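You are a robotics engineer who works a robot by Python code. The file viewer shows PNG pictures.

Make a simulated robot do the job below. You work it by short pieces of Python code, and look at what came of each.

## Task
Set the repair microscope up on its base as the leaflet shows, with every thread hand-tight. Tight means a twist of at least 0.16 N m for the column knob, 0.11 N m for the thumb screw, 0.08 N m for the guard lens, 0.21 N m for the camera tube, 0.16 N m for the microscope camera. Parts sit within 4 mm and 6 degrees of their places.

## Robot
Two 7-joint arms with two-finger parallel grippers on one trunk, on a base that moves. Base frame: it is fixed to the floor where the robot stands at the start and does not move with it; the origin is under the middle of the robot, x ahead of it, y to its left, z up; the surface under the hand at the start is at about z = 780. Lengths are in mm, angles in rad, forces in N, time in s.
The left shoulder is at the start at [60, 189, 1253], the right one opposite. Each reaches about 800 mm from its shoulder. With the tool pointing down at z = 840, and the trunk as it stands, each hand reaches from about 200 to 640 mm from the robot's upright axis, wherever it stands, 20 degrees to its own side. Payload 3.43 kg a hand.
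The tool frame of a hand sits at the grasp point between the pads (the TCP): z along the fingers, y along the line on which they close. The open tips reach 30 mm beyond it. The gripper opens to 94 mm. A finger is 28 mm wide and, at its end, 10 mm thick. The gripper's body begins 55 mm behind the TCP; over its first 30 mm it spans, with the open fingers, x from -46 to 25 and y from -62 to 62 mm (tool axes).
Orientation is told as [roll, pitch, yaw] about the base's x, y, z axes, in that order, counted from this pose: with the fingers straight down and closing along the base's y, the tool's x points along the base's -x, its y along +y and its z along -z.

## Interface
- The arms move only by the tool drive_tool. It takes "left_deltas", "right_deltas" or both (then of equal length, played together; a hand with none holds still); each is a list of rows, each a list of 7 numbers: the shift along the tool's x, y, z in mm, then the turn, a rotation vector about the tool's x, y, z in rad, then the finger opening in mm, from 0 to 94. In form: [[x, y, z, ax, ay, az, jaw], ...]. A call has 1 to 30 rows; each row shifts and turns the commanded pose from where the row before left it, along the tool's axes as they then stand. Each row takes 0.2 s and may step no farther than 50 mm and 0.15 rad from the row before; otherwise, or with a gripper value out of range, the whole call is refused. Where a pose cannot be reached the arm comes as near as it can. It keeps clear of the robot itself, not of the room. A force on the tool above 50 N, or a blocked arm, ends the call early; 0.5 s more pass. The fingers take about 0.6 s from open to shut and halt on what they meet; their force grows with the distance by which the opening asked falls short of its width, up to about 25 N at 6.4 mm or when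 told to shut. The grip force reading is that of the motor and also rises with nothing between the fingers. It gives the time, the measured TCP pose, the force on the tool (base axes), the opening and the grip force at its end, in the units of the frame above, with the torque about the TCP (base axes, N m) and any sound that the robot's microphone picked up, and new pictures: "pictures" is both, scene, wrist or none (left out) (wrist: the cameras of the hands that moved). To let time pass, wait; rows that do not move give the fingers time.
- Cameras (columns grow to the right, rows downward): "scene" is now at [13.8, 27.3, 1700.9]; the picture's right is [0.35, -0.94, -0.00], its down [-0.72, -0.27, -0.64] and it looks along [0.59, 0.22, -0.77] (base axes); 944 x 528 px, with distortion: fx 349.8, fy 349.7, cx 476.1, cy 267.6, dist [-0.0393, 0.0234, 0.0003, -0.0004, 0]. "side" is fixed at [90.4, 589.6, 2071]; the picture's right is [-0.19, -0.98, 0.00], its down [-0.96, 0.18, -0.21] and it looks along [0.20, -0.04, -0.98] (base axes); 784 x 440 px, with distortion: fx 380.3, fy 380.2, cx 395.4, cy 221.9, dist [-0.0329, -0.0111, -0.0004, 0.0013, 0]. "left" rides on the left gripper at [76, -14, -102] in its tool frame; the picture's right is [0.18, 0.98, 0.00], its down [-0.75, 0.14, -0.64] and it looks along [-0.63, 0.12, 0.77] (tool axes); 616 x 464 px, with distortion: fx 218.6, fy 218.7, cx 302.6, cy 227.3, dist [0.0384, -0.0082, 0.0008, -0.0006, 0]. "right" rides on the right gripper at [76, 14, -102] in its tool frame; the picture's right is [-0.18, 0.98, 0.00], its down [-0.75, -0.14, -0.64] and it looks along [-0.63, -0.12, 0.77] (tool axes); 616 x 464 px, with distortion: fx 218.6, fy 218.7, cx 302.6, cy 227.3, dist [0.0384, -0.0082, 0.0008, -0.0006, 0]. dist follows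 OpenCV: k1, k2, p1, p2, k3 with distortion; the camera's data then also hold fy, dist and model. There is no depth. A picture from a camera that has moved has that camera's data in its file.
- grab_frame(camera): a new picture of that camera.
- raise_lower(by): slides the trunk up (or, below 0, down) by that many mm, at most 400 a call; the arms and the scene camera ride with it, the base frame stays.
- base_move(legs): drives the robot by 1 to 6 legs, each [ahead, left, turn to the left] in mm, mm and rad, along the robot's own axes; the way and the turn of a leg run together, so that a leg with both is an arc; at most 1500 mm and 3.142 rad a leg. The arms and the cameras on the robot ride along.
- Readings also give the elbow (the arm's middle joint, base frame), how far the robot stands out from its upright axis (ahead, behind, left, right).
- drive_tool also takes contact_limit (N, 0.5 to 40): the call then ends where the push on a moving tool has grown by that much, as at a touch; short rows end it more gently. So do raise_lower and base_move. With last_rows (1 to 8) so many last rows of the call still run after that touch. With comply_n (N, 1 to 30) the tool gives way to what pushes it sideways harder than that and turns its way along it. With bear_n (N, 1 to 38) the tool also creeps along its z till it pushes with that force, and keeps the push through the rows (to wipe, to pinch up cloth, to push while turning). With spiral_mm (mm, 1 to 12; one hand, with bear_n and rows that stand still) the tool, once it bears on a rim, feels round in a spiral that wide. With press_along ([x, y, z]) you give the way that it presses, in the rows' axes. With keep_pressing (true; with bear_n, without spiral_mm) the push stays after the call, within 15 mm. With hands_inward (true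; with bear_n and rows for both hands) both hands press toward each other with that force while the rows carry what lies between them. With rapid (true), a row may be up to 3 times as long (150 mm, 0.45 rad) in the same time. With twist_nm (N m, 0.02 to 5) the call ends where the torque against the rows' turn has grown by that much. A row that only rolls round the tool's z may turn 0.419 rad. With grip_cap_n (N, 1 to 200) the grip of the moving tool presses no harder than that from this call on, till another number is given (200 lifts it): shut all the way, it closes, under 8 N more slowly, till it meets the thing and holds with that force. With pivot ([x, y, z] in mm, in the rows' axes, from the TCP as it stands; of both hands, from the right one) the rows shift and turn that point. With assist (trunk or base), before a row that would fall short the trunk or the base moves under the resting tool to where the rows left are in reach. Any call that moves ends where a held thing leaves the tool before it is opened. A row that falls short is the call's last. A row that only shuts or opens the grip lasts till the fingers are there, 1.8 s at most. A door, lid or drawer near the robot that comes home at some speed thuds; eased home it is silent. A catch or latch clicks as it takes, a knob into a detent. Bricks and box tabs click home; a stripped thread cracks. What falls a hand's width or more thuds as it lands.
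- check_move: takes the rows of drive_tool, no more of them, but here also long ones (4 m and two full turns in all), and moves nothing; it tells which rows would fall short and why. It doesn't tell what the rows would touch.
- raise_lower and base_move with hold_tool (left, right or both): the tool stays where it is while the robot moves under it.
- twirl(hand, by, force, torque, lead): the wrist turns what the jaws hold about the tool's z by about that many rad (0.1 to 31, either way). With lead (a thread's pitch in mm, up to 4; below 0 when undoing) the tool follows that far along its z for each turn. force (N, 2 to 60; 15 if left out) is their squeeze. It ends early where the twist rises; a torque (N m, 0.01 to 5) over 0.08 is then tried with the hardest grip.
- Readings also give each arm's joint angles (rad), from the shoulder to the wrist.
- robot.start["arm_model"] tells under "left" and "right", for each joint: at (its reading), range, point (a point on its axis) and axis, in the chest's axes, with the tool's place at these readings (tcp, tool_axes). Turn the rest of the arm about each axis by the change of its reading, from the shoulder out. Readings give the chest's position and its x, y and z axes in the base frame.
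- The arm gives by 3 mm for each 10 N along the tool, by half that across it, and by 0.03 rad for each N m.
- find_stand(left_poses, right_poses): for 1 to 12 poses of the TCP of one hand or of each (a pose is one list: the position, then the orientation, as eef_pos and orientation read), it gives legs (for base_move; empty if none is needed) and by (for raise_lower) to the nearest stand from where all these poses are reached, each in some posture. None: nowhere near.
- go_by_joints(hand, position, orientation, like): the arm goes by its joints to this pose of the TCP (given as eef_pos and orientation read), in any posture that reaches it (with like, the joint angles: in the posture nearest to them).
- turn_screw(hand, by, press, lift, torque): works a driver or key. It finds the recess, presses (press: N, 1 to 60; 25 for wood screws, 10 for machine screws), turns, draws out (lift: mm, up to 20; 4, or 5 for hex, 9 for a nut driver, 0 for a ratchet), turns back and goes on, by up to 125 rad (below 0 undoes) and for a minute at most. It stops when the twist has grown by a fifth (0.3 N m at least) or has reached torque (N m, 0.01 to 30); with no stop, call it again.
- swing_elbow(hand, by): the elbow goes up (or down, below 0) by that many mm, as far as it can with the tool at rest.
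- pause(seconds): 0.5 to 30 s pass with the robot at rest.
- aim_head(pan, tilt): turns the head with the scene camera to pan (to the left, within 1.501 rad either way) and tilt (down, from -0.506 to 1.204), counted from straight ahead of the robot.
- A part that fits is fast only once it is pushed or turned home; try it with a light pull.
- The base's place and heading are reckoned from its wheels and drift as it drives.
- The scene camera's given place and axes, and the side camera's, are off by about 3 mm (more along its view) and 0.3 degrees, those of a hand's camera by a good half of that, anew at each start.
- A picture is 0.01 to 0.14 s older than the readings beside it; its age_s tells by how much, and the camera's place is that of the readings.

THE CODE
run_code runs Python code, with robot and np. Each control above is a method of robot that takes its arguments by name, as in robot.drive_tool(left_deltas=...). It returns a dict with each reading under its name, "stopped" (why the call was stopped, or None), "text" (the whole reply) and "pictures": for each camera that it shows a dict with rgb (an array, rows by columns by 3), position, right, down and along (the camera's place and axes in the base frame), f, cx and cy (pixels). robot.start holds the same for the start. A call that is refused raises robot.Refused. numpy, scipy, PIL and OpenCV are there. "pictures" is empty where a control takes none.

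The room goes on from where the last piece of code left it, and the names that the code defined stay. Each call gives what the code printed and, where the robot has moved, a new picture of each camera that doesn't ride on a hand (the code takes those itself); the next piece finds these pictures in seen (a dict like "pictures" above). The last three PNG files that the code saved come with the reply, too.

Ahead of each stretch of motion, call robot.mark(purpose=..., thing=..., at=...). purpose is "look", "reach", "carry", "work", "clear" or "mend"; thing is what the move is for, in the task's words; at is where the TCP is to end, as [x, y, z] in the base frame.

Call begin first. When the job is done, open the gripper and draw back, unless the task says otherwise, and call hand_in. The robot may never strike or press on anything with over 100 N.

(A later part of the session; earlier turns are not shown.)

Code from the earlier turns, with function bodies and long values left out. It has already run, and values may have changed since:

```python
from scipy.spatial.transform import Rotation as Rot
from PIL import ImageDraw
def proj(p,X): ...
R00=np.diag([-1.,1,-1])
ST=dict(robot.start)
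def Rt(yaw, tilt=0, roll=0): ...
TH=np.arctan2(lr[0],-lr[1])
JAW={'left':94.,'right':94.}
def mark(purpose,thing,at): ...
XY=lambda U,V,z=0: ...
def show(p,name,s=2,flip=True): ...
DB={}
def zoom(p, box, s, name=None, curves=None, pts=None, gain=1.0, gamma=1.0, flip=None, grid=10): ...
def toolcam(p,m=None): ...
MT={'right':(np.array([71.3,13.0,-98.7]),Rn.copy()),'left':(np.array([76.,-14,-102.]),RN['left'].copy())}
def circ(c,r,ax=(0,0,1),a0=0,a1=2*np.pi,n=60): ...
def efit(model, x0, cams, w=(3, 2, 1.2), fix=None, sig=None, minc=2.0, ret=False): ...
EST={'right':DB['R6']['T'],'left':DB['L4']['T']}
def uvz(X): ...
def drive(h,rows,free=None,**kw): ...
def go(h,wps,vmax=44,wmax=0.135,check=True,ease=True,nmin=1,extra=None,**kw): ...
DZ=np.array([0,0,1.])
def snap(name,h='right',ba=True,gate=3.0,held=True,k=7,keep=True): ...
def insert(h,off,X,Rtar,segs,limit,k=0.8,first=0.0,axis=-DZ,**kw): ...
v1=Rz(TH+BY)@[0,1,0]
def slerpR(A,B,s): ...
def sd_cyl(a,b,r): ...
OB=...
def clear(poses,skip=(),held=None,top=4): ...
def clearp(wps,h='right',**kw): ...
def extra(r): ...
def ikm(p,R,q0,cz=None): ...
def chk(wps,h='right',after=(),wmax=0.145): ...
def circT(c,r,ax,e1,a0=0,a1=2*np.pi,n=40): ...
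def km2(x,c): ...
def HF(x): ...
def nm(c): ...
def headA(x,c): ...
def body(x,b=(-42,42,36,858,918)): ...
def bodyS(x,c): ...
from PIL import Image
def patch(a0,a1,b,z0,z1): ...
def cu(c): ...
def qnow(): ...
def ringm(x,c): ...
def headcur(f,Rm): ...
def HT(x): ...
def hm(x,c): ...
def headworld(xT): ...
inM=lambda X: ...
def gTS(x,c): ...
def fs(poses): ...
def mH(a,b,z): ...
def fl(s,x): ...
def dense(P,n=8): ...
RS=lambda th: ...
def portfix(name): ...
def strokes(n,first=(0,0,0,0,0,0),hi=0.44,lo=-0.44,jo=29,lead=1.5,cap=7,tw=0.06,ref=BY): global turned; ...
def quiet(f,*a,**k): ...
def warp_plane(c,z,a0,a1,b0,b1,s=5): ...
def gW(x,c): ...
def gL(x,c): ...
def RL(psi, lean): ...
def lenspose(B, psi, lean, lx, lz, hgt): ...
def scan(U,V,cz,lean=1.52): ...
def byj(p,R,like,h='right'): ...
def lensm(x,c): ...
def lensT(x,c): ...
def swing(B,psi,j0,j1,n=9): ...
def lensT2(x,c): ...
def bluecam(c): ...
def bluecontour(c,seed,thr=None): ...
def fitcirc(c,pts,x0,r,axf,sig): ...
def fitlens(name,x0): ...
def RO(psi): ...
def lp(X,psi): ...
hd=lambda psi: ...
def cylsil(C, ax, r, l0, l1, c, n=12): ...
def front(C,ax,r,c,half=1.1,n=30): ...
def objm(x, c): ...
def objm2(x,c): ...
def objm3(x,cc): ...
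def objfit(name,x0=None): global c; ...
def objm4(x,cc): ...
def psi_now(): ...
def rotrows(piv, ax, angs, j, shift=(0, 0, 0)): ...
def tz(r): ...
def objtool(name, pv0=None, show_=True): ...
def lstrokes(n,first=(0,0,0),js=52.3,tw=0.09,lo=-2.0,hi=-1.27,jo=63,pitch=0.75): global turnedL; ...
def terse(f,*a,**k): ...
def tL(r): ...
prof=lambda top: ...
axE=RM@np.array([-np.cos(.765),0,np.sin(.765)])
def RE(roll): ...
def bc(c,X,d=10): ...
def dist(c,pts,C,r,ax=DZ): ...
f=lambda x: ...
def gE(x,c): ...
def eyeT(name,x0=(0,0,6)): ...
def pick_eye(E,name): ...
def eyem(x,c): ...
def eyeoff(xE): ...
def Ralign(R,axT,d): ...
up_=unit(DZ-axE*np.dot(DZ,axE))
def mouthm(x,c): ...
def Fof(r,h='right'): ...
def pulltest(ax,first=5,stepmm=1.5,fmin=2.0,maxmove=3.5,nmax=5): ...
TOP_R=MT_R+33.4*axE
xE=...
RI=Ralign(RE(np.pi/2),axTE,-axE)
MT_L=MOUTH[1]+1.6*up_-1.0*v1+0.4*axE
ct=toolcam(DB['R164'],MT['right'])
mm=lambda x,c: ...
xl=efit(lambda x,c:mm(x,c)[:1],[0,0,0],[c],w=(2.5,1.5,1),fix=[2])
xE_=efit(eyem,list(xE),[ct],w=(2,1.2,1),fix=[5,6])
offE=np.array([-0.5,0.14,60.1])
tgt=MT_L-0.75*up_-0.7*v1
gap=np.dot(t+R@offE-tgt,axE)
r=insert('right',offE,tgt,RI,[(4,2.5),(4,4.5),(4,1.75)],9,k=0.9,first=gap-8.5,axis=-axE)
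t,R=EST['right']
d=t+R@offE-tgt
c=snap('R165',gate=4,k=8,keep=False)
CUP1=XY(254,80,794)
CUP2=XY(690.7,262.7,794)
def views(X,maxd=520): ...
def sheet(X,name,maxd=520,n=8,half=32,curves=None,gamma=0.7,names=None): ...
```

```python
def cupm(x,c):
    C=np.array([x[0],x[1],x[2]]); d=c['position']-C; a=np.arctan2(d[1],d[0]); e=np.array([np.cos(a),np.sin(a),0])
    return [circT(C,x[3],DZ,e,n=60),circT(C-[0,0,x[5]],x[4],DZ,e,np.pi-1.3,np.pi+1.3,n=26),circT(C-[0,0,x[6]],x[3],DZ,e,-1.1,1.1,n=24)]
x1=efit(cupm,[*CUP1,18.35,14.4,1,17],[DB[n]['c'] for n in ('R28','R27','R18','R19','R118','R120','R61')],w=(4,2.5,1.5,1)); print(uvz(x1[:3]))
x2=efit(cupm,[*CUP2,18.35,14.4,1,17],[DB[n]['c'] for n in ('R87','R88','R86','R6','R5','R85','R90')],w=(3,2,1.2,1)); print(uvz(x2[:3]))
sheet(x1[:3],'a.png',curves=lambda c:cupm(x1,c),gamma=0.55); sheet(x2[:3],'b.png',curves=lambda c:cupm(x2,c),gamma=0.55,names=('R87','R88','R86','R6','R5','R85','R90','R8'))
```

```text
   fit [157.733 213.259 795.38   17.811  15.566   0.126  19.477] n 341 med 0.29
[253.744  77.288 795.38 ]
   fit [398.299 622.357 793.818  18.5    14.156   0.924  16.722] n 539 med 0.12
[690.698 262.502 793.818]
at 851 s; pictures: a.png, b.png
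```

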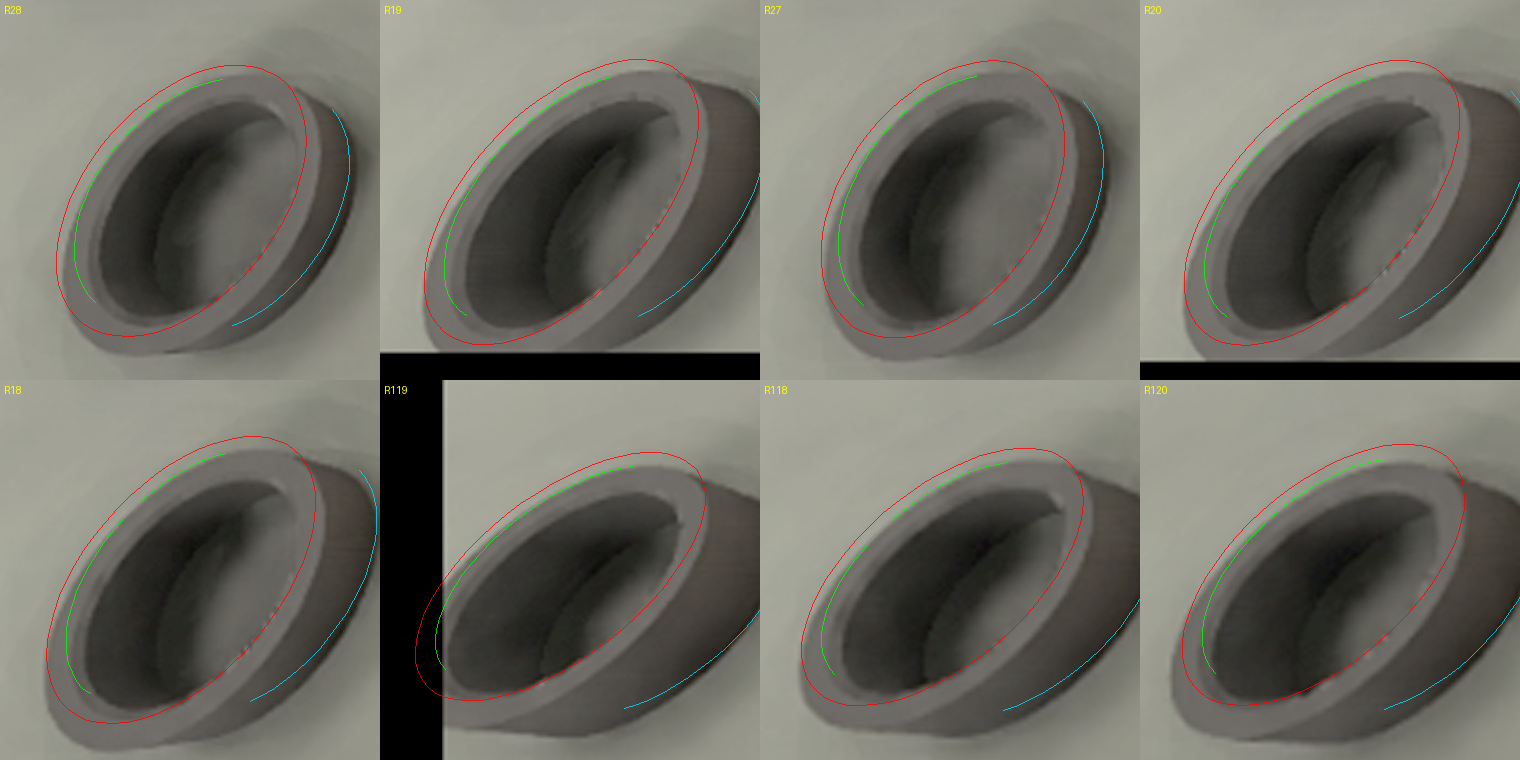

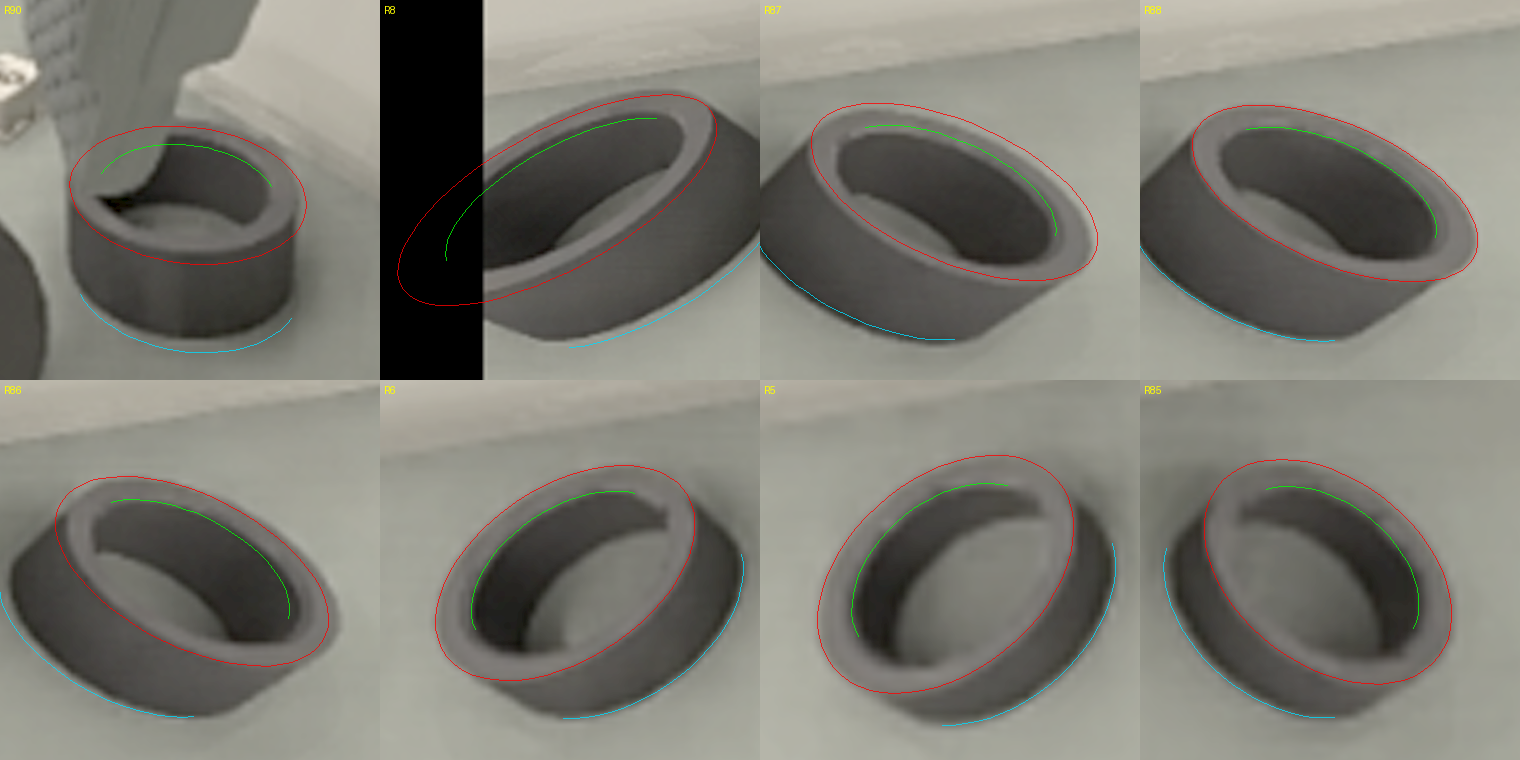

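```python
cams1=[DB[n]['c'] for n in ('R28','R27','R18','R19','R118','R120')]
x1=efit(cupm,[*XY(253.5,81.5,793.8),18.45,14.2,.95,16.8],cams1,w=(3,2,1.2,1),fix=[2,3,4,5,6]); print(uvz(x1[:3]))
x1=efit(cupm,x1,cams1,w=(1.5,1),fix=[2]); print(uvz(x1[:3]))
sheet(x1[:3],'a.png',curves=lambda c:cupm(x1,c),gamma=0.55,n=4)
show(DB['R118'],'b.png',2.0)
```

```text
fit [155.246 217.123 793.8    18.45   14.2     0.95   16.8  ] n 193 med 0.33
[254.049  81.873 793.8  ]
   fit [155.311 217.066 793.8    18.467  14.624   1.364  15.414] n 210 med 0.32
[254.067  81.789 793.8  ]
at 851 s; pictures: a.png, b.png
```

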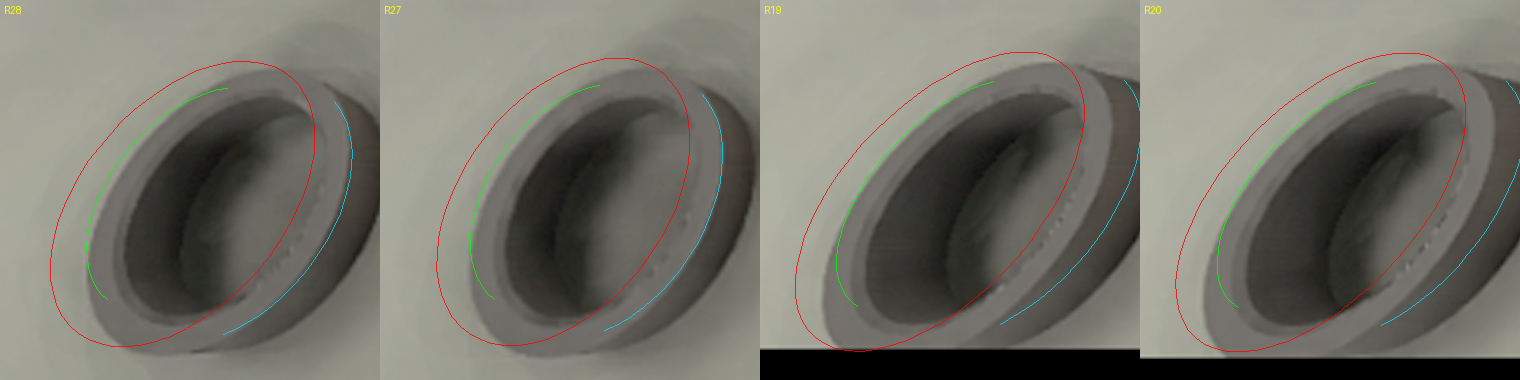

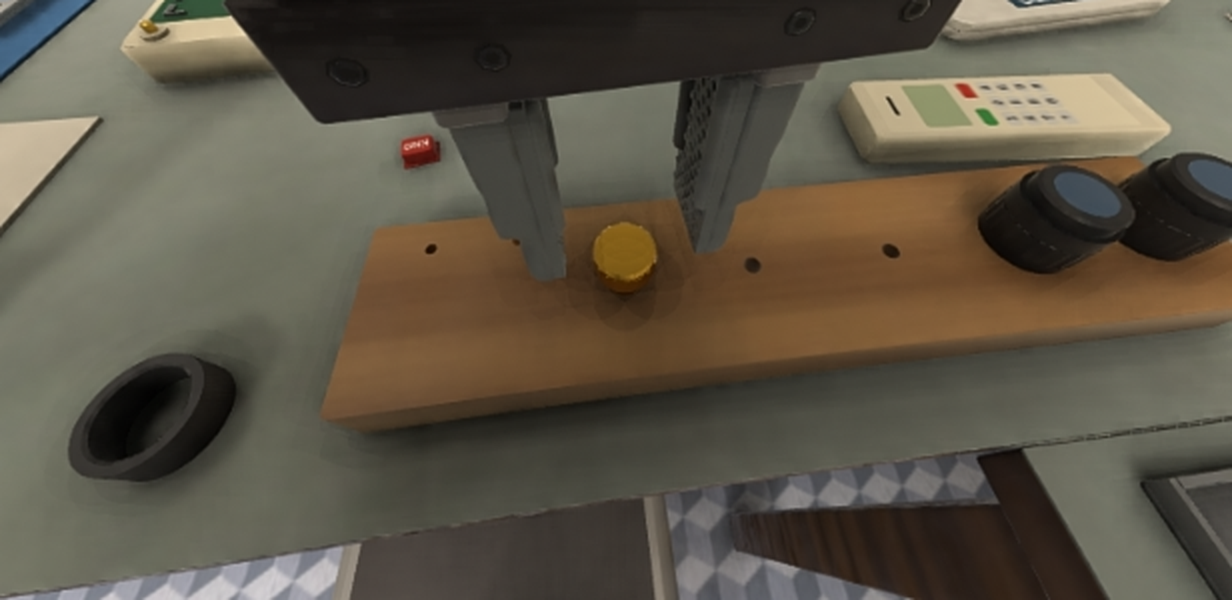

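```python
x1=efit(cupm,[*XY(251.5,77.5,793.8),18.45,14.2,.95,16.8],cams1,w=(3,2,1.2,1),fix=[2,3,4,5,6]); print(uvz(x1[:3]))
x1=efit(cupm,x1,cams1,w=(1.5,1),fix=[2]); print(uvz(x1[:3]))
sheet(x1[:3],'a.png',curves=lambda c:cupm(x1,c),gamma=0.55,n=4)
CUP1=x1[:3].copy(); CUP2=x2[:3].copy()
def cupgrasp(C,yaw,tilt,roll=0,zlow=778.7,inset=0.0):
    # tool leaned about its own y; contact line passes the low finger corner (inset mm inside)
    R=Rt(TH+yaw,tilt,roll); dn=R.T@(-DZ)
    s=np.sign(dn[0]) if abs(dn[0])>.05 else 0
    corner=np.array([14*s,0,33.5]); k=min(1,abs(tilt)/0.7)
    cp=np.array([s*(14*k-inset),0,33.5]) if s else corner
    p=np.array([C[0],C[1],0.])-R@cp; p[2]=zlow-(R@corner)[2]
    return p,R
for yaw in np.radians([0,30,60,90,120,150,180,-90,-135]):
    for tilt in (0.0,0.3,0.55,0.785):
        p,R=cupgrasp(CUP1,yaw,tilt); o=[]
        for roll in (0,np.pi):
            p,R=cupgrasp(CUP1,yaw,tilt,roll)
            lg,by,tx=fs([(p,R)]); o.append((None if lg is None else [np.round(l,2).tolist() for l in lg],by))
        print(int(np.degrees(yaw)),tilt,o)
print(R00)
```

```text
fit [156.23  211.541 793.8    18.45   14.2     0.95   16.8  ] n 518 med 0.24
[251.513  76.804 793.8  ]
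   fit [156.179 211.595 793.8    18.541  14.093   0.797  16.923] n 517 med 0.19
[251.504  76.878 793.8  ]
0 0.0 [([[-75.0, 0.0, 0.0]], 0.0), ([[-75.0, 0.0, 0.0]], 0.0)]
0 0.3 [([[0.0, 75.0, 0.0]], 0.0), ([[0.0, 75.0, 0.0]], 0.0)]
0 0.55 [([[0.0, 75.0, 0.0]], 0.0), ([[0.0, 75.0, 0.0]], 0.0)]
0 0.785 [([[-75.0, 150.0, 0.0]], 0.0), ([[0.0, 75.0, 0.0]], 0.0)]
29 0.0 [([[-75.0, 0.0, 0.0]], 0.0), ([[-75.0, 0.0, 0.0]], 0.0)]
29 0.3 [([[0.0, 75.0, 0.0]], 0.0), ([[0.0, 75.0, 0.0]], 0.0)]
29 0.55 [([], 0.0), ([], 0.0)]
29 0.785 [([[-75.0, 75.0, 0.0]], 0.0), ([], 0.0)]
59 0.0 [([[-75.0, 0.0, 0.0]], 0.0), ([[-75.0, 0.0, 0.0]], 0.0)]
59 0.3 [([[75.0, 0.0, 0.0]], 0.0), ([[-75.0, 0.0, 0.0]], 0.0)]
59 0.55 [([[75.0, 0.0, 0.0]], 0.0), ([[-75.0, 0.0, 0.0]], 0.0)]
59 0.785 [([], 0.0), ([], 0.0)]
90 0.0 [([[-75.0, 0.0, 0.0]], 0.0), ([[-75.0, 0.0, 0.0]], 0.0)]
90 0.3 [([[-75.0, 0.0, 0.0]], 0.0), ([[-75.0, 0.0, 0.0]], 0.0)]
90 0.55 [([[0.0, 75.0, 0.0]], 0.0), ([], 0.0)]
90 0.785 [([], 0.0), ([], 0.0)]
119 0.0 [([[-75.0, 0.0, 0.0]], 0.0), ([[-75.0, 0.0, 0.0]], 0.0)]
119 0.3 [([], 0.0), ([], 0.0)]
119 0.55 [([], 0.0), ([], 0.0)]
119 0.785 [([], 0.0), ([], 0.0)]
150 0.0 [([[-75.0, 0.0, 0.0]], 0.0), ([[-75.0, 0.0, 0.0]], 0.0)]
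150 0.3 [([], 0.0), ([], 0.0)]
150 0.55 [([], 0.0), ([], 0.0)]
150 0.785 [([], 0.0), ([], 0.0)]
180 0.0 [([[-75.0, 0.0, 0.0]], 0.0), ([[-75.0, 0.0, 0.0]], 0.0)]
180 0.3 [([], 0.0), ([], 0.0)]
180 0.55 [([], 0.0), ([], 0.0)]
180 0.785 [([], -100.0), ([], -100.0)]
-90 0.0 [([[-75.0, 0.0, 0.0]], 0.0), ([[-75.0, 0.0, 0.0]], 0.0)]
-90 0.3 [([[-75.0, 0.0, 0.0]], 0.0), ([[-75.0, 0.0, 0.0]], 0.0)]
-90 0.55 [([[-75.0, 75.0, 0.0]], 0.0), ([[-75.0, 75.0, 0.0]], 0.0)]
-90 0.785 [([[-75.0, 75.0, 0.0]], -100.0), ([[-75.0, 75.0, 0.0]], -100.0)]
-135 0.0 [([[-75.0, 0.0, 0.0]], 0.0), ([[-75.0, 0.0, 0.0]], 0.0)]
-135 0.3 [([], 0.0), ([], 0.0)]
-135 0.55 [([], -100.0), ([], -100.0)]
-135 0.785 [([[0.0, 0.0, 0.26]], -100.0), ([], -100.0)]
[[-1.  0.  0.]
 [ 0.  1.  0.]
 [ 0.  0. -1.]]
at 851 s; pictures: scene, side, a.png
```

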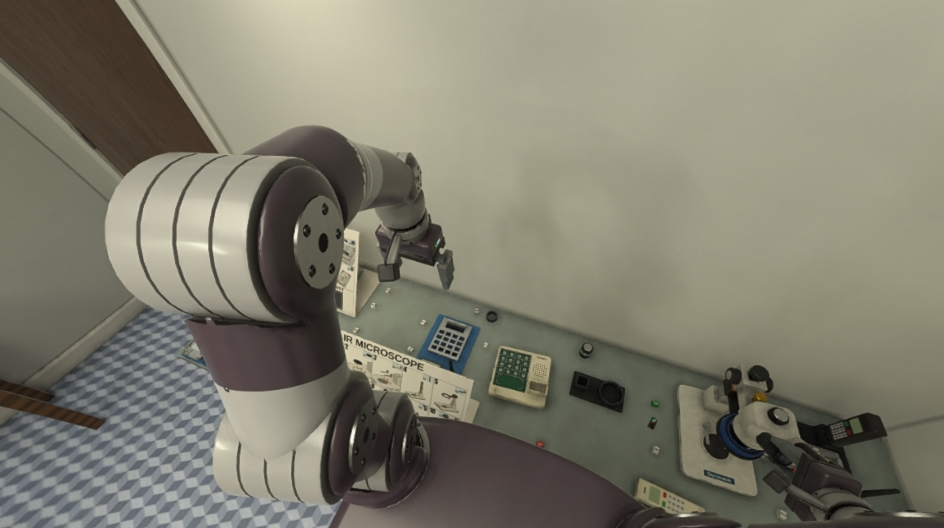

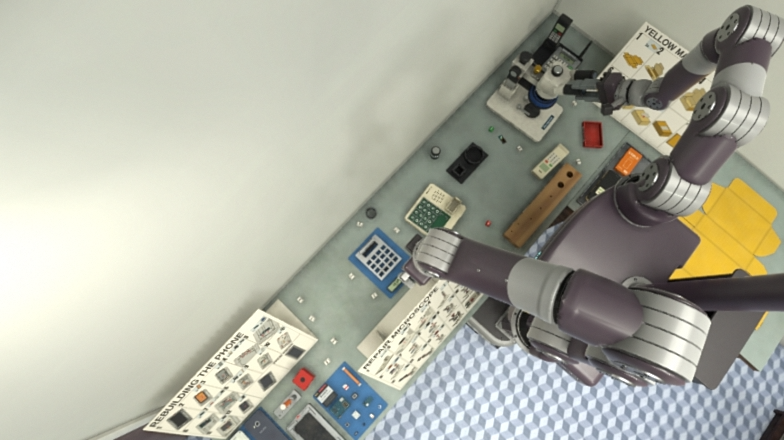

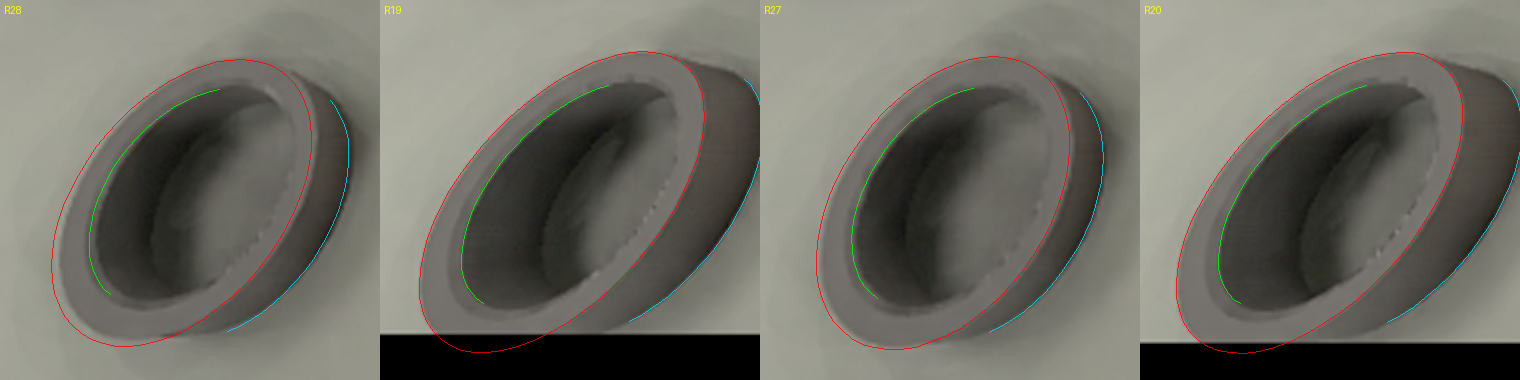

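```python
OB['eyeL']=sd_cyl(MT_L,MT_L+33.4*axE,15.8)
OB['cup1']=sd_cyl(CUP1-[0,0,17],CUP1,18.5)
t,R=EST['right']; w1=t+axE*48
JAW0=JAW['right']; JAW['right']=46
res={}
for yaw in (105,120,135,150):
  for tilt in (0.3,0.4,0.5):
    p,Rg=cupgrasp(CUP1,np.radians(yaw),tilt,np.pi)
    pre=p+[0,0,32]
    wp=[(w1,R,46),(XY(350,-230,1010),slerpR(R,Rg,0.55),50),(pre+XY(35,-60,25),Rg,52),(pre,Rg,52)]
    print(yaw,tilt,np.round(uvz(p),1),np.round(ikm(p,Rg,[.9,.5,1.2,1.6,0,-.3,.7])[0],2),end=' ')
    chk(wp,after=[(p,Rg)]); clear([(p,Rg,50)],skip=('cup1','bench'),top=2)
JAW['right']=JAW0
```

```text
105 0.3 [252.6  72.9 814.8] [-0.93  1.34  0.79  1.5  -0.36 -0.72  2.55]   rows 15 k 1 right hand would fall short: row 9, 10, 11, 12, 13, 14, 15 (row 9: the arm would meet the robot's body; short by 8.0 mm and 0.017 rad; the last pose is in reach with the trunk moved by -500.0 mm; with assist the robot looks for a 
   clear: [(('fingers', 'rack'), 34.2, 0), (('camera', 'leaflet'), 50.7, 0)]
105 0.4 [253.   71.4 815. ] [-0.83  1.48  0.6   1.63 -0.45 -0.85  2.5 ]   rows 15 k 1 every row is in reach
   clear: [(('fingers', 'rack'), 32.1, 0), (('housing', 'rack'), 51.0, 0)]
105 0.5 [253.4  69.8 814.8] [-0.72  1.41  0.82  1.45 -0.59 -0.88  2.5 ]   rows 15 k 1 every row is in reach
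   clear: [(('fingers', 'rack'), 29.5, 0), (('housing', 'rack'), 46.1, 0)]
120 0.3 [253.6  73.3 814.8] [-0.88  1.31  0.82  1.44 -0.51 -0.6   2.39]   rows 15 k 1 every row is in reach
   clear: [(('fingers', 'rack'), 25.6, 0), (('housing', 'rack'), 55.0, 0)]
120 0.4 [254.3  72.  815. ] [-0.77  1.34  0.82  1.43 -0.66 -0.67  2.4 ]   rows 15 k 1 every row is in reach
   clear: [(('fingers', 'rack'), 23.9, 0), (('housing', 'rack'), 50.9, 0)]
120 0.5 [255.1  70.6 814.8] [-0.66  1.44  0.69  1.49 -0.78 -0.74  2.39]   rows 15 k 1 every row is in reach
   clear: [(('fingers', 'rack'), 21.7, 0), (('housing', 'rack'), 46.1, 0)]
135 0.3 [254.5  73.9 814.8] [-0.86  1.29  0.82  1.4  -0.67 -0.49  2.28]   rows 15 k 1 every row is in reach
   clear: [(('fingers', 'rack'), 15.8, 0), (('housing', 'rack'), 55.0, 0)]
135 0.4 [255.5  72.9 815. ] [-0.76  1.37  0.71  1.45 -0.84 -0.55  2.32]   rows 15 k 1 every row is in reach
   clear: [(('fingers', 'rack'), 14.6, 0), (('housing', 'rack'), 50.9, 0)]
135 0.5 [256.7  71.7 814.8] [-0.66  1.42  0.67  1.44 -1.02 -0.59  2.39]   rows 15 k 1 every row is in reach
   clear: [(('fingers', 'rack'), 13.1, 0), (('housing', 'rack'), 46.1, 0)]
150 0.3 [255.1  74.8 814.8] [-0.86  1.28  0.82  1.35 -0.87 -0.39  2.23]   rows 16 k 1 every row is in reach
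   clear: [(('fingers', 'rack'), 11.7, 0), (('housing', 'rack'), 55.0, 0)]
150 0.4 [256.4  74.  815. ] [-0.77  1.36  0.71  1.39 -1.1  -0.44  2.35]   rows 16 k 1 every row is in reach
   clear: [(('fingers', 'rack'), 11.1, 0), (('housing', 'rack'), 50.9, 0)]
150 0.5 [257.8  73.2 814.8] [-0.69  1.43  0.62  1.41 -1.32 -0.49  2.47]   rows 16 k 1 every row is in reach
   clear: [(('fingers', 'rack'), 10.5, 0), (('housing', 'rack'), 46.1, 0)]
at 851 s; pictures: scene, side
```

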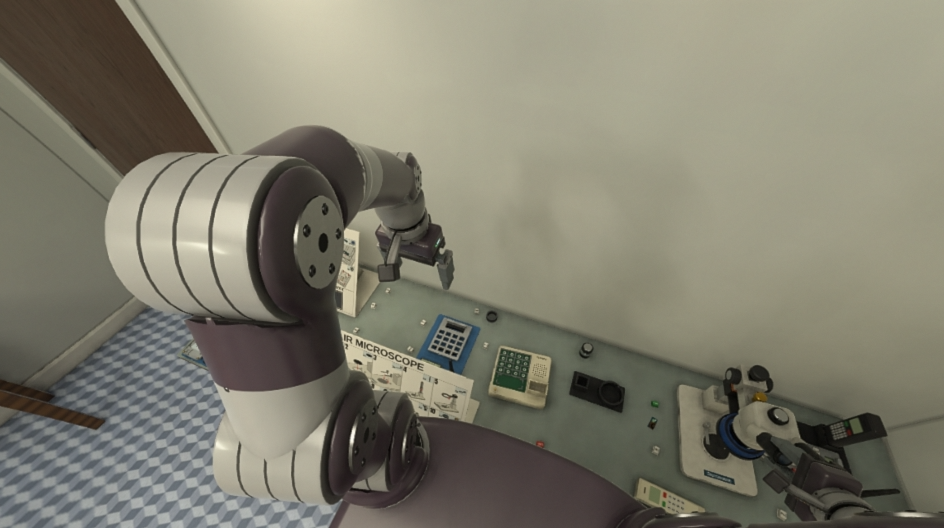

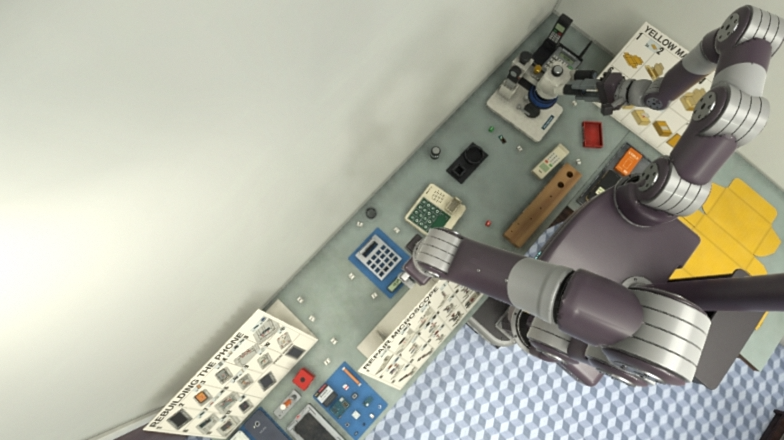

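```python
def Rcup(dnT,roll=np.pi/2):
    # tool pose that puts the held axis dnT along -axE, rolled like RE(roll)
    R0=Ralign(RE(roll),np.array([0,0,1.]),-axE)
    a=np.cross(dnT,[0,0,1.]); s=np.linalg.norm(a)
    return R0@(Rot.from_rotvec(a/s*np.arctan2(s,dnT[2])).as_matrix() if s>1e-9 else np.eye(3))
PC1,RC1=cupgrasp(CUP1,np.radians(125),0.38,np.pi)
dnT=RC1.T@(-DZ); offC=RC1.T@(CUP1-[0,0,16.8]-PC1); print(dnT,offC)
RIc=Rcup(dnT); print(uvz(RIc@dnT),uvz(RIc[:,2]),uvz(RIc[:,0]))
TOP_L=MT_L+33.4*axE
for nm,T in (('R',TOP_R),('L',TOP_L)):
    P=T-6.3*axE-RIc@offC
    print(nm,np.round(uvz(P),1),np.round(ikm(P,RIc,qnow())[0],2)); clear([(P,RIc,47)],top=3)
    chk([(EST['right'][0]+axE*48,EST['right'][1],46),(P+axE*40,RIc,40),(P,RIc,40)])
```

```text
[-0.371 -0.     0.929] [-9.111  0.    37.283]
[ 0.72   0.052 -0.693] [ 0.642  0.418 -0.643] [-0.334  0.907  0.257]
R [ 417.1 -460.7 1096.9] [ 1.31  0.87  0.42  1.38 -2.16 -1.08  2.42]
   clear: [(('fingers', 'eyeR'), 7.7, 0), (('fingers', 'tubeR'), 30.4, 0), (('fingers', 'eyeL'), 32.7, 0)]
  rows 6 k 1 every row is in reach
L [ 413.  -398.7 1097. ] [ 1.28  0.77  0.44  1.66 -2.03 -0.97  2.23]
   clear: [(('fingers', 'eyeL'), 7.7, 0), (('fingers', 'tubeL'), 30.3, 0), (('fingers', 'eyeR'), 39.6, 0)]
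  rows 6 k 1 every row is in reach
at 851 s; pictures: scene, side
```

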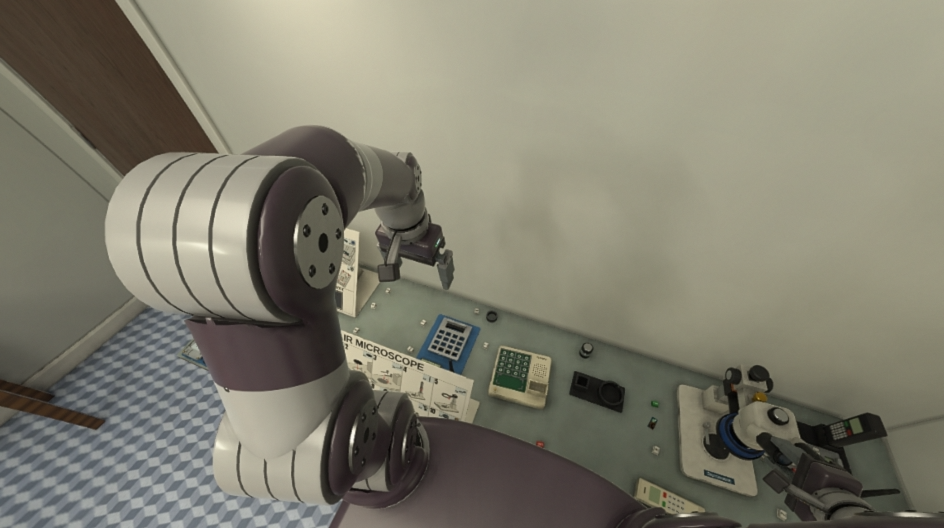

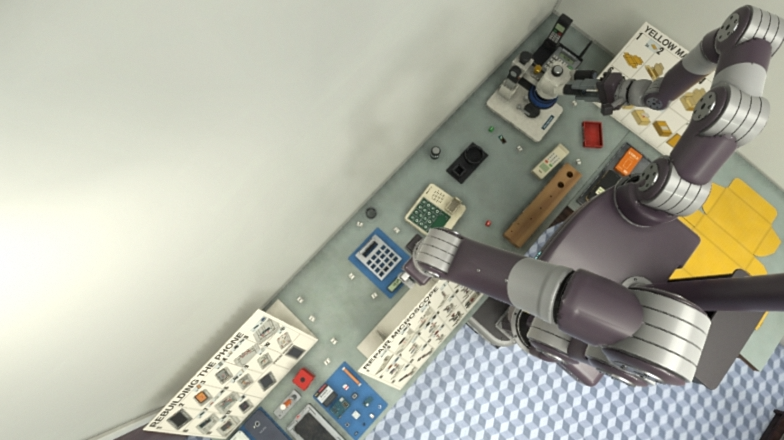

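```python
t,R=EST['right']; w1=t+axE*48
mark('clear','eyepiece',w1)
r=drive('right',[[0,0,0,0,0,0,46]])
r=go('right',[(w1,R,46)],vmax=20)
c=snap('R166',gate=4,k=8,keep=False); show(DB['R166'],'a.png',2.5)
if not r['stopped']:
    mark('reach','eye cup',PC1)
    pre=PC1+[0,0,30]
    wp=[(XY(350,-230,1010),slerpR(R,RC1,0.55),50),(pre+XY(35,-60,25),RC1,52),(pre,RC1,52)]
    clearp(wp)
    r=go('right',wp); print(r['stopped'])
    c=snap('R167',gate=6,k=8,keep=False); show(DB['R167'],'b.png',2.5)
```

```text
right t 851.6 uvz [ 432.4 -390.6 1077. ] ori [ 0.805  0.005 -1.493] F [0.4 0.1 0.3] T [-0.02  0.03  0.  ] w 45.9 g 0.0 q [ 1.18  0.7   0.5   1.94 -1.25 -0.81  1.58] chest 1343.5 
   >> stops so far: 3, the hardest at 74 N
   read-pred [ 1.6  1.4 -1.7] [ 2.  1. -2.]
right t 852.9 uvz [ 398.2 -395.2 1110.9] ori [ 0.807  0.003 -1.493] F [-0.3 -0.8 -0.5] T [0.   0.02 0.03] w 45.9 g 0.1 q [ 1.3   0.6   0.46  2.05 -1.4  -0.8   1.62] chest 1343.5 
   >> stops so far: 3, the hardest at 74 N
   read-pred [ 1.9 -0.6 -1. ] [-0. -2. -2.]
R166 {'R45': 2, 'R156': 38, 'R35': 0, 'R63': 5, 'R136': 0, 'R100': 9, 'R39': 5, 'R51': 0}
BA 60 pics 3531 pts med px 0.17 mount [ 71.991  13.    -99.056] [ 0.598 -2.484 -2.604] drift {6: array([7.311, 3.475, 9.747])}
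   R166 inl 34 true-read [-0.4  0.2 -0.5  2.   1.8 -1.5]
   est [ 397.08 -395.54 1110.13] [ 0.806  0.004 -1.492]
   clear: [(('fingers', 'eyeL'), 11.9, 0), (('fingers', 'cup1'), 17.0, 13), (('fingers', 'rack'), 17.9, 12), (('fingers', 'bench'), 31.7, 13)]
right t 856.9 uvz [255.2  73.4 843.8] ori [ 0.001  0.381 -0.958] F [0.  0.4 0.6] T [ 0.   -0.03  0.  ] w 51.6 g 0.0 q [-0.79  1.28  0.72  1.61 -0.65 -0.65  2.33] chest 1342.4 
   >> stops so far: 3, the hardest at 74 N
   read-pred [ 0.6  0.9 -1.2] [ 1. -0.  2.]
None
R167 {'R55': 2, 'R27': 0, 'R19': 0, 'R20': 0, 'R18': 0, 'R17': 0, 'R118': 2, 'R99': 2}
BA 60 pics 3497 pts med px 0.17 mount [ 71.981  12.987 -98.923] [ 0.438 -2.551 -2.537] drift {6: array([ 7.3  ,  3.561, 10.013])}
   R167 inl 2 true-read [-0.5  0.4 -0.2  1.1  0.4 -1.1]
   est [254.65  74.26 843.24] [ 0.     0.381 -0.957]
at 857 s; pictures: scene, side, a.png, b.png
```

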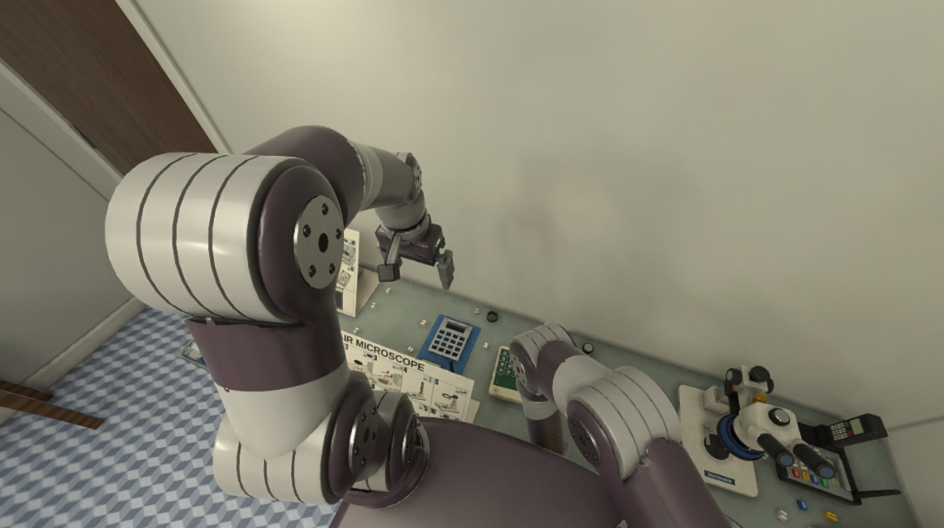

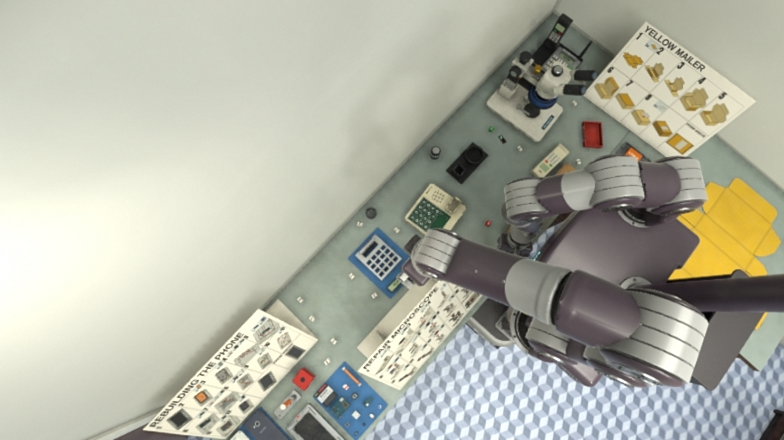

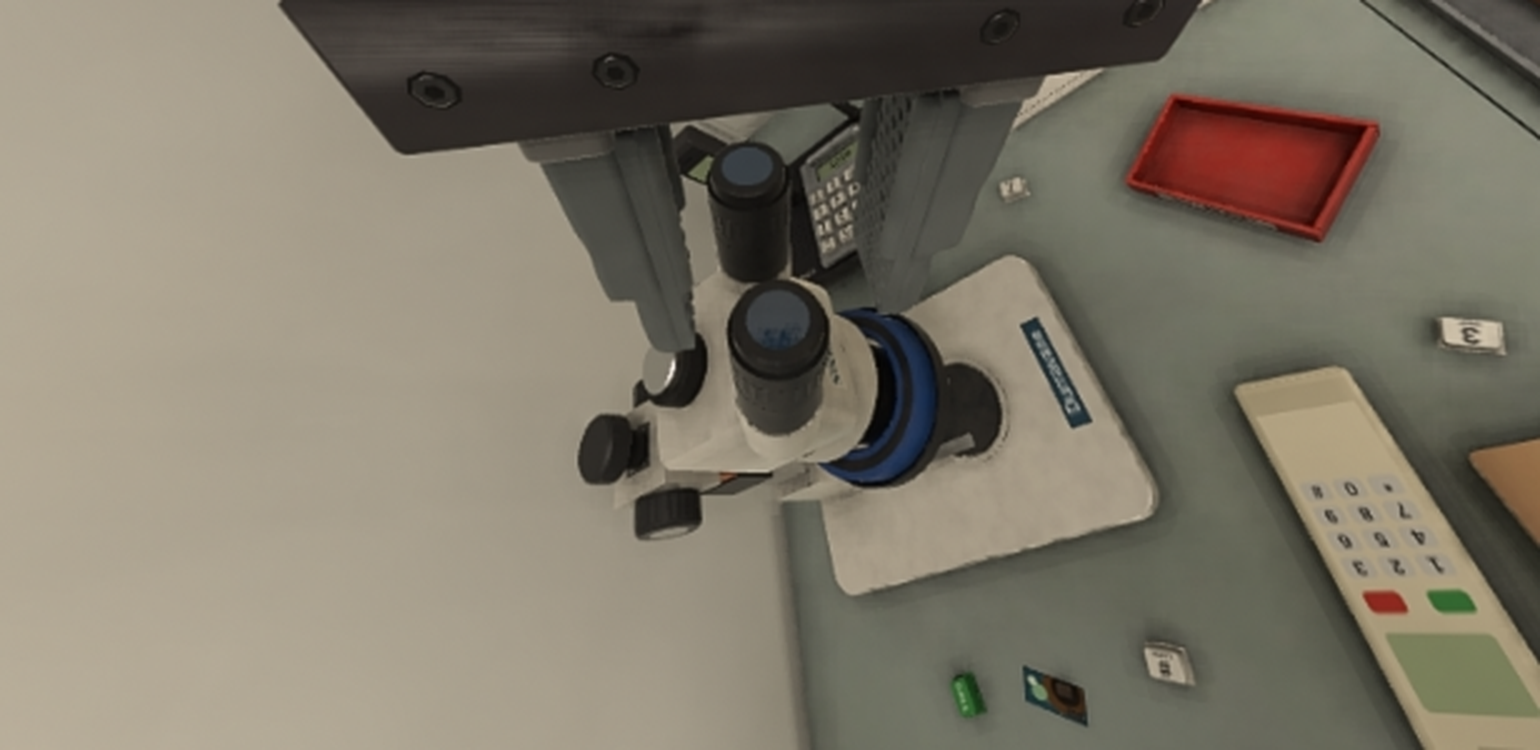

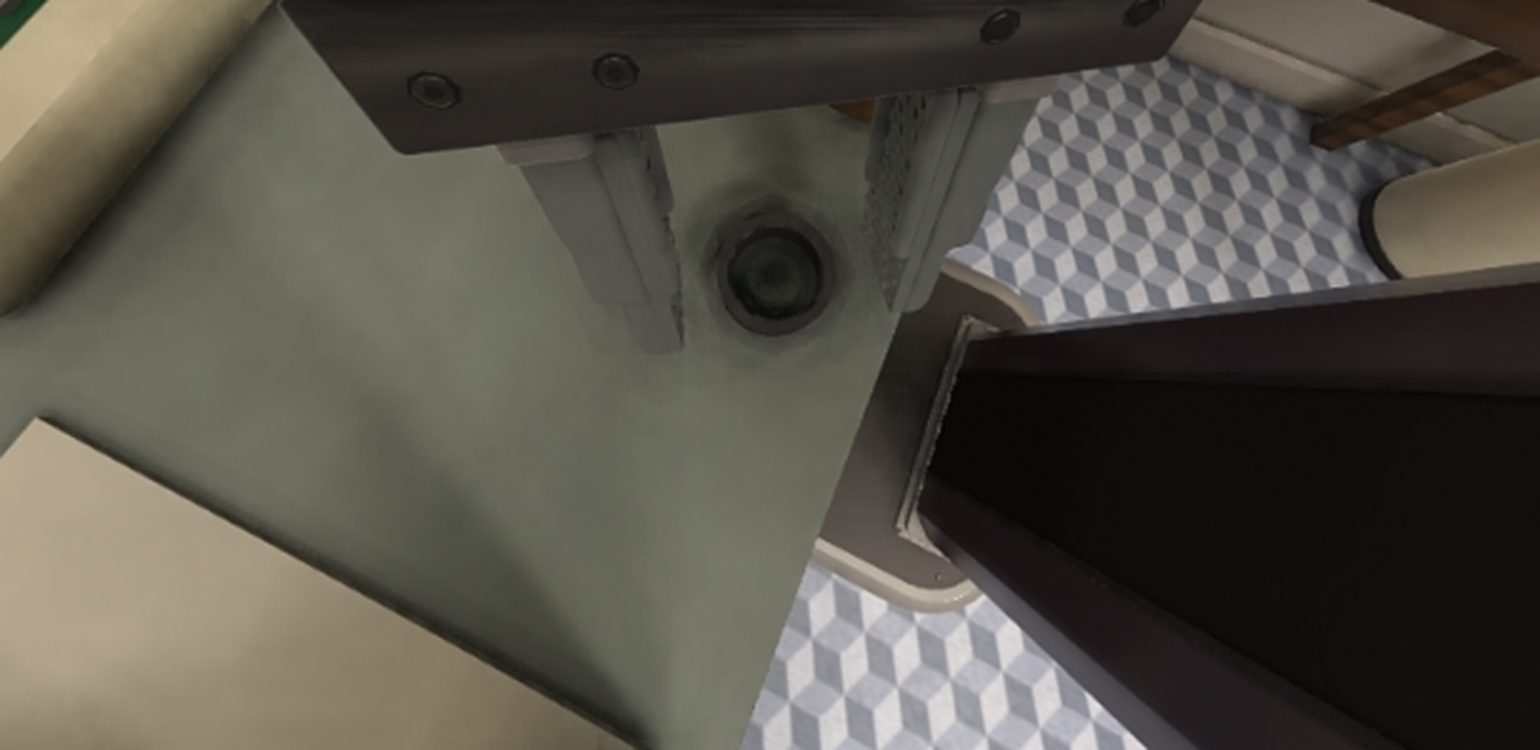

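```python
c=DB['R167']['c']
cm2=lambda x,c:[circ(np.array(x[:3]),18.5,n=60),circ(np.array(x[:3])-[0,0,.9],14.15,n=50)]
xa=efit(cm2,list(CUP1),[c],w=(3,2,1.2,1),fix=[2],minc=1.5); print(uvz(xa),uvz(CUP1))
xb=efit(cm2,list(xa),[c],w=(1.5,1),minc=1.5); print(uvz(xb))
uv=proj(c,xa)
a=zoom(c,(uv[0]-35,uv[1]-35,uv[0]+35,uv[1]+35),9,None,gamma=0.55,gain=1.6); b=zoom(c,(uv[0]-35,uv[1]-35,uv[0]+35,uv[1]+35),9,None,gamma=0.55,gain=1.6,curves=cm2(xa,c))
Image.fromarray(np.hstack([np.array(a),np.array(b)])).save('a.png')
```

```text
fit [154.9  211.79 793.8 ] n 86 med 0.17
[250.593  77.796 793.8  ] [251.504  76.878 793.8  ]
   fit [154.709 212.092 795.175] n 90 med 0.22
[250.62   78.152 795.175]
at 857 s; pictures: a.png
```

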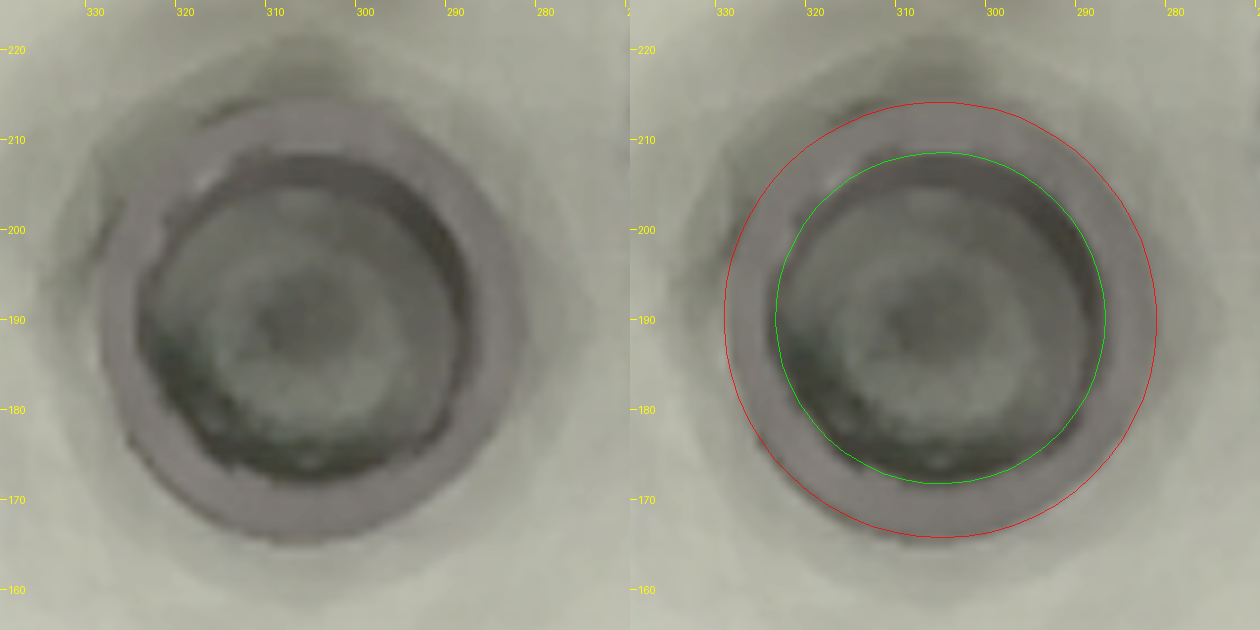

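```python
PC1,RC1=cupgrasp(xa,np.radians(125),0.38,np.pi,zlow=779.0)
mark('reach','eye cup',PC1)
r=go('right',[(PC1,RC1,48)],vmax=8,contact_limit=6)
print(r['stopped'])
if not r['stopped']:
    r=drive('right',[[0,0,0,0,0,0,0]],grip_cap_n=200); Tg=EST['right']
    snap('R168',ba=False)
    if not r['stopped'] and 33<ST['right_width']<39:
        mark('carry','eye cup',TOP_L+axE*30)
        p0,R0=EST['right']; r=go('right',[(p0+XY(6,-8,30),R0,0)],vmax=16); print(extra(r))
        snap('R169',ba=False); show(DB['R169'],'b.png',2.5)
```

```text
right t 858.6 uvz [255.2  72.9 817.9] ori [ 0.003  0.381 -0.957] F [-0.7 -0.4  0.4] T [-0.02 -0.04  0.  ] w 48.1 g 0.1 q [-0.79  1.38  0.7   1.52 -0.66 -0.64  2.33] chest 1342.4 
   >> stops so far: 3, the hardest at 74 N
   read-pred [ 1.5 -0.5  2.6] [ 2. -2.  2.]
None
right t 860.0 uvz [255.1  73.  817.7] ori [ 0.004  0.377 -0.956] F [-0.4  0.6  0.2] T [ 0.   -0.03  0.01] w 35.8 g 24.7 q [-0.8   1.38  0.7   1.52 -0.65 -0.64  2.33] chest 1342.4 
   >> stops so far: 3, the hardest at 74 N
   read-pred [ 1.  -0.3  1.7] [-1. -4.  2.]
   est [254.3   73.21 816.39] [ 0.002  0.379 -0.959]
right t 860.9 uvz [262.   63.8 848.5] ori [ 0.004  0.377 -0.956] F [ 0.5 -0.3 -1. ] T [-0.01 -0.02  0.01] w 35.8 g 24.7 q [-0.74  1.26  0.73  1.63 -0.65 -0.64  2.27] chest 1342.4 
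   >> stops so far: 3, the hardest at 74 N
   read-pred [ 1.7 -1.4  2.1] [-1. -3.  1.]
[]
   est [260.72  64.85 846.92] [ 0.002  0.379 -0.958]
at 861 s; pictures: scene, side, b.png
```

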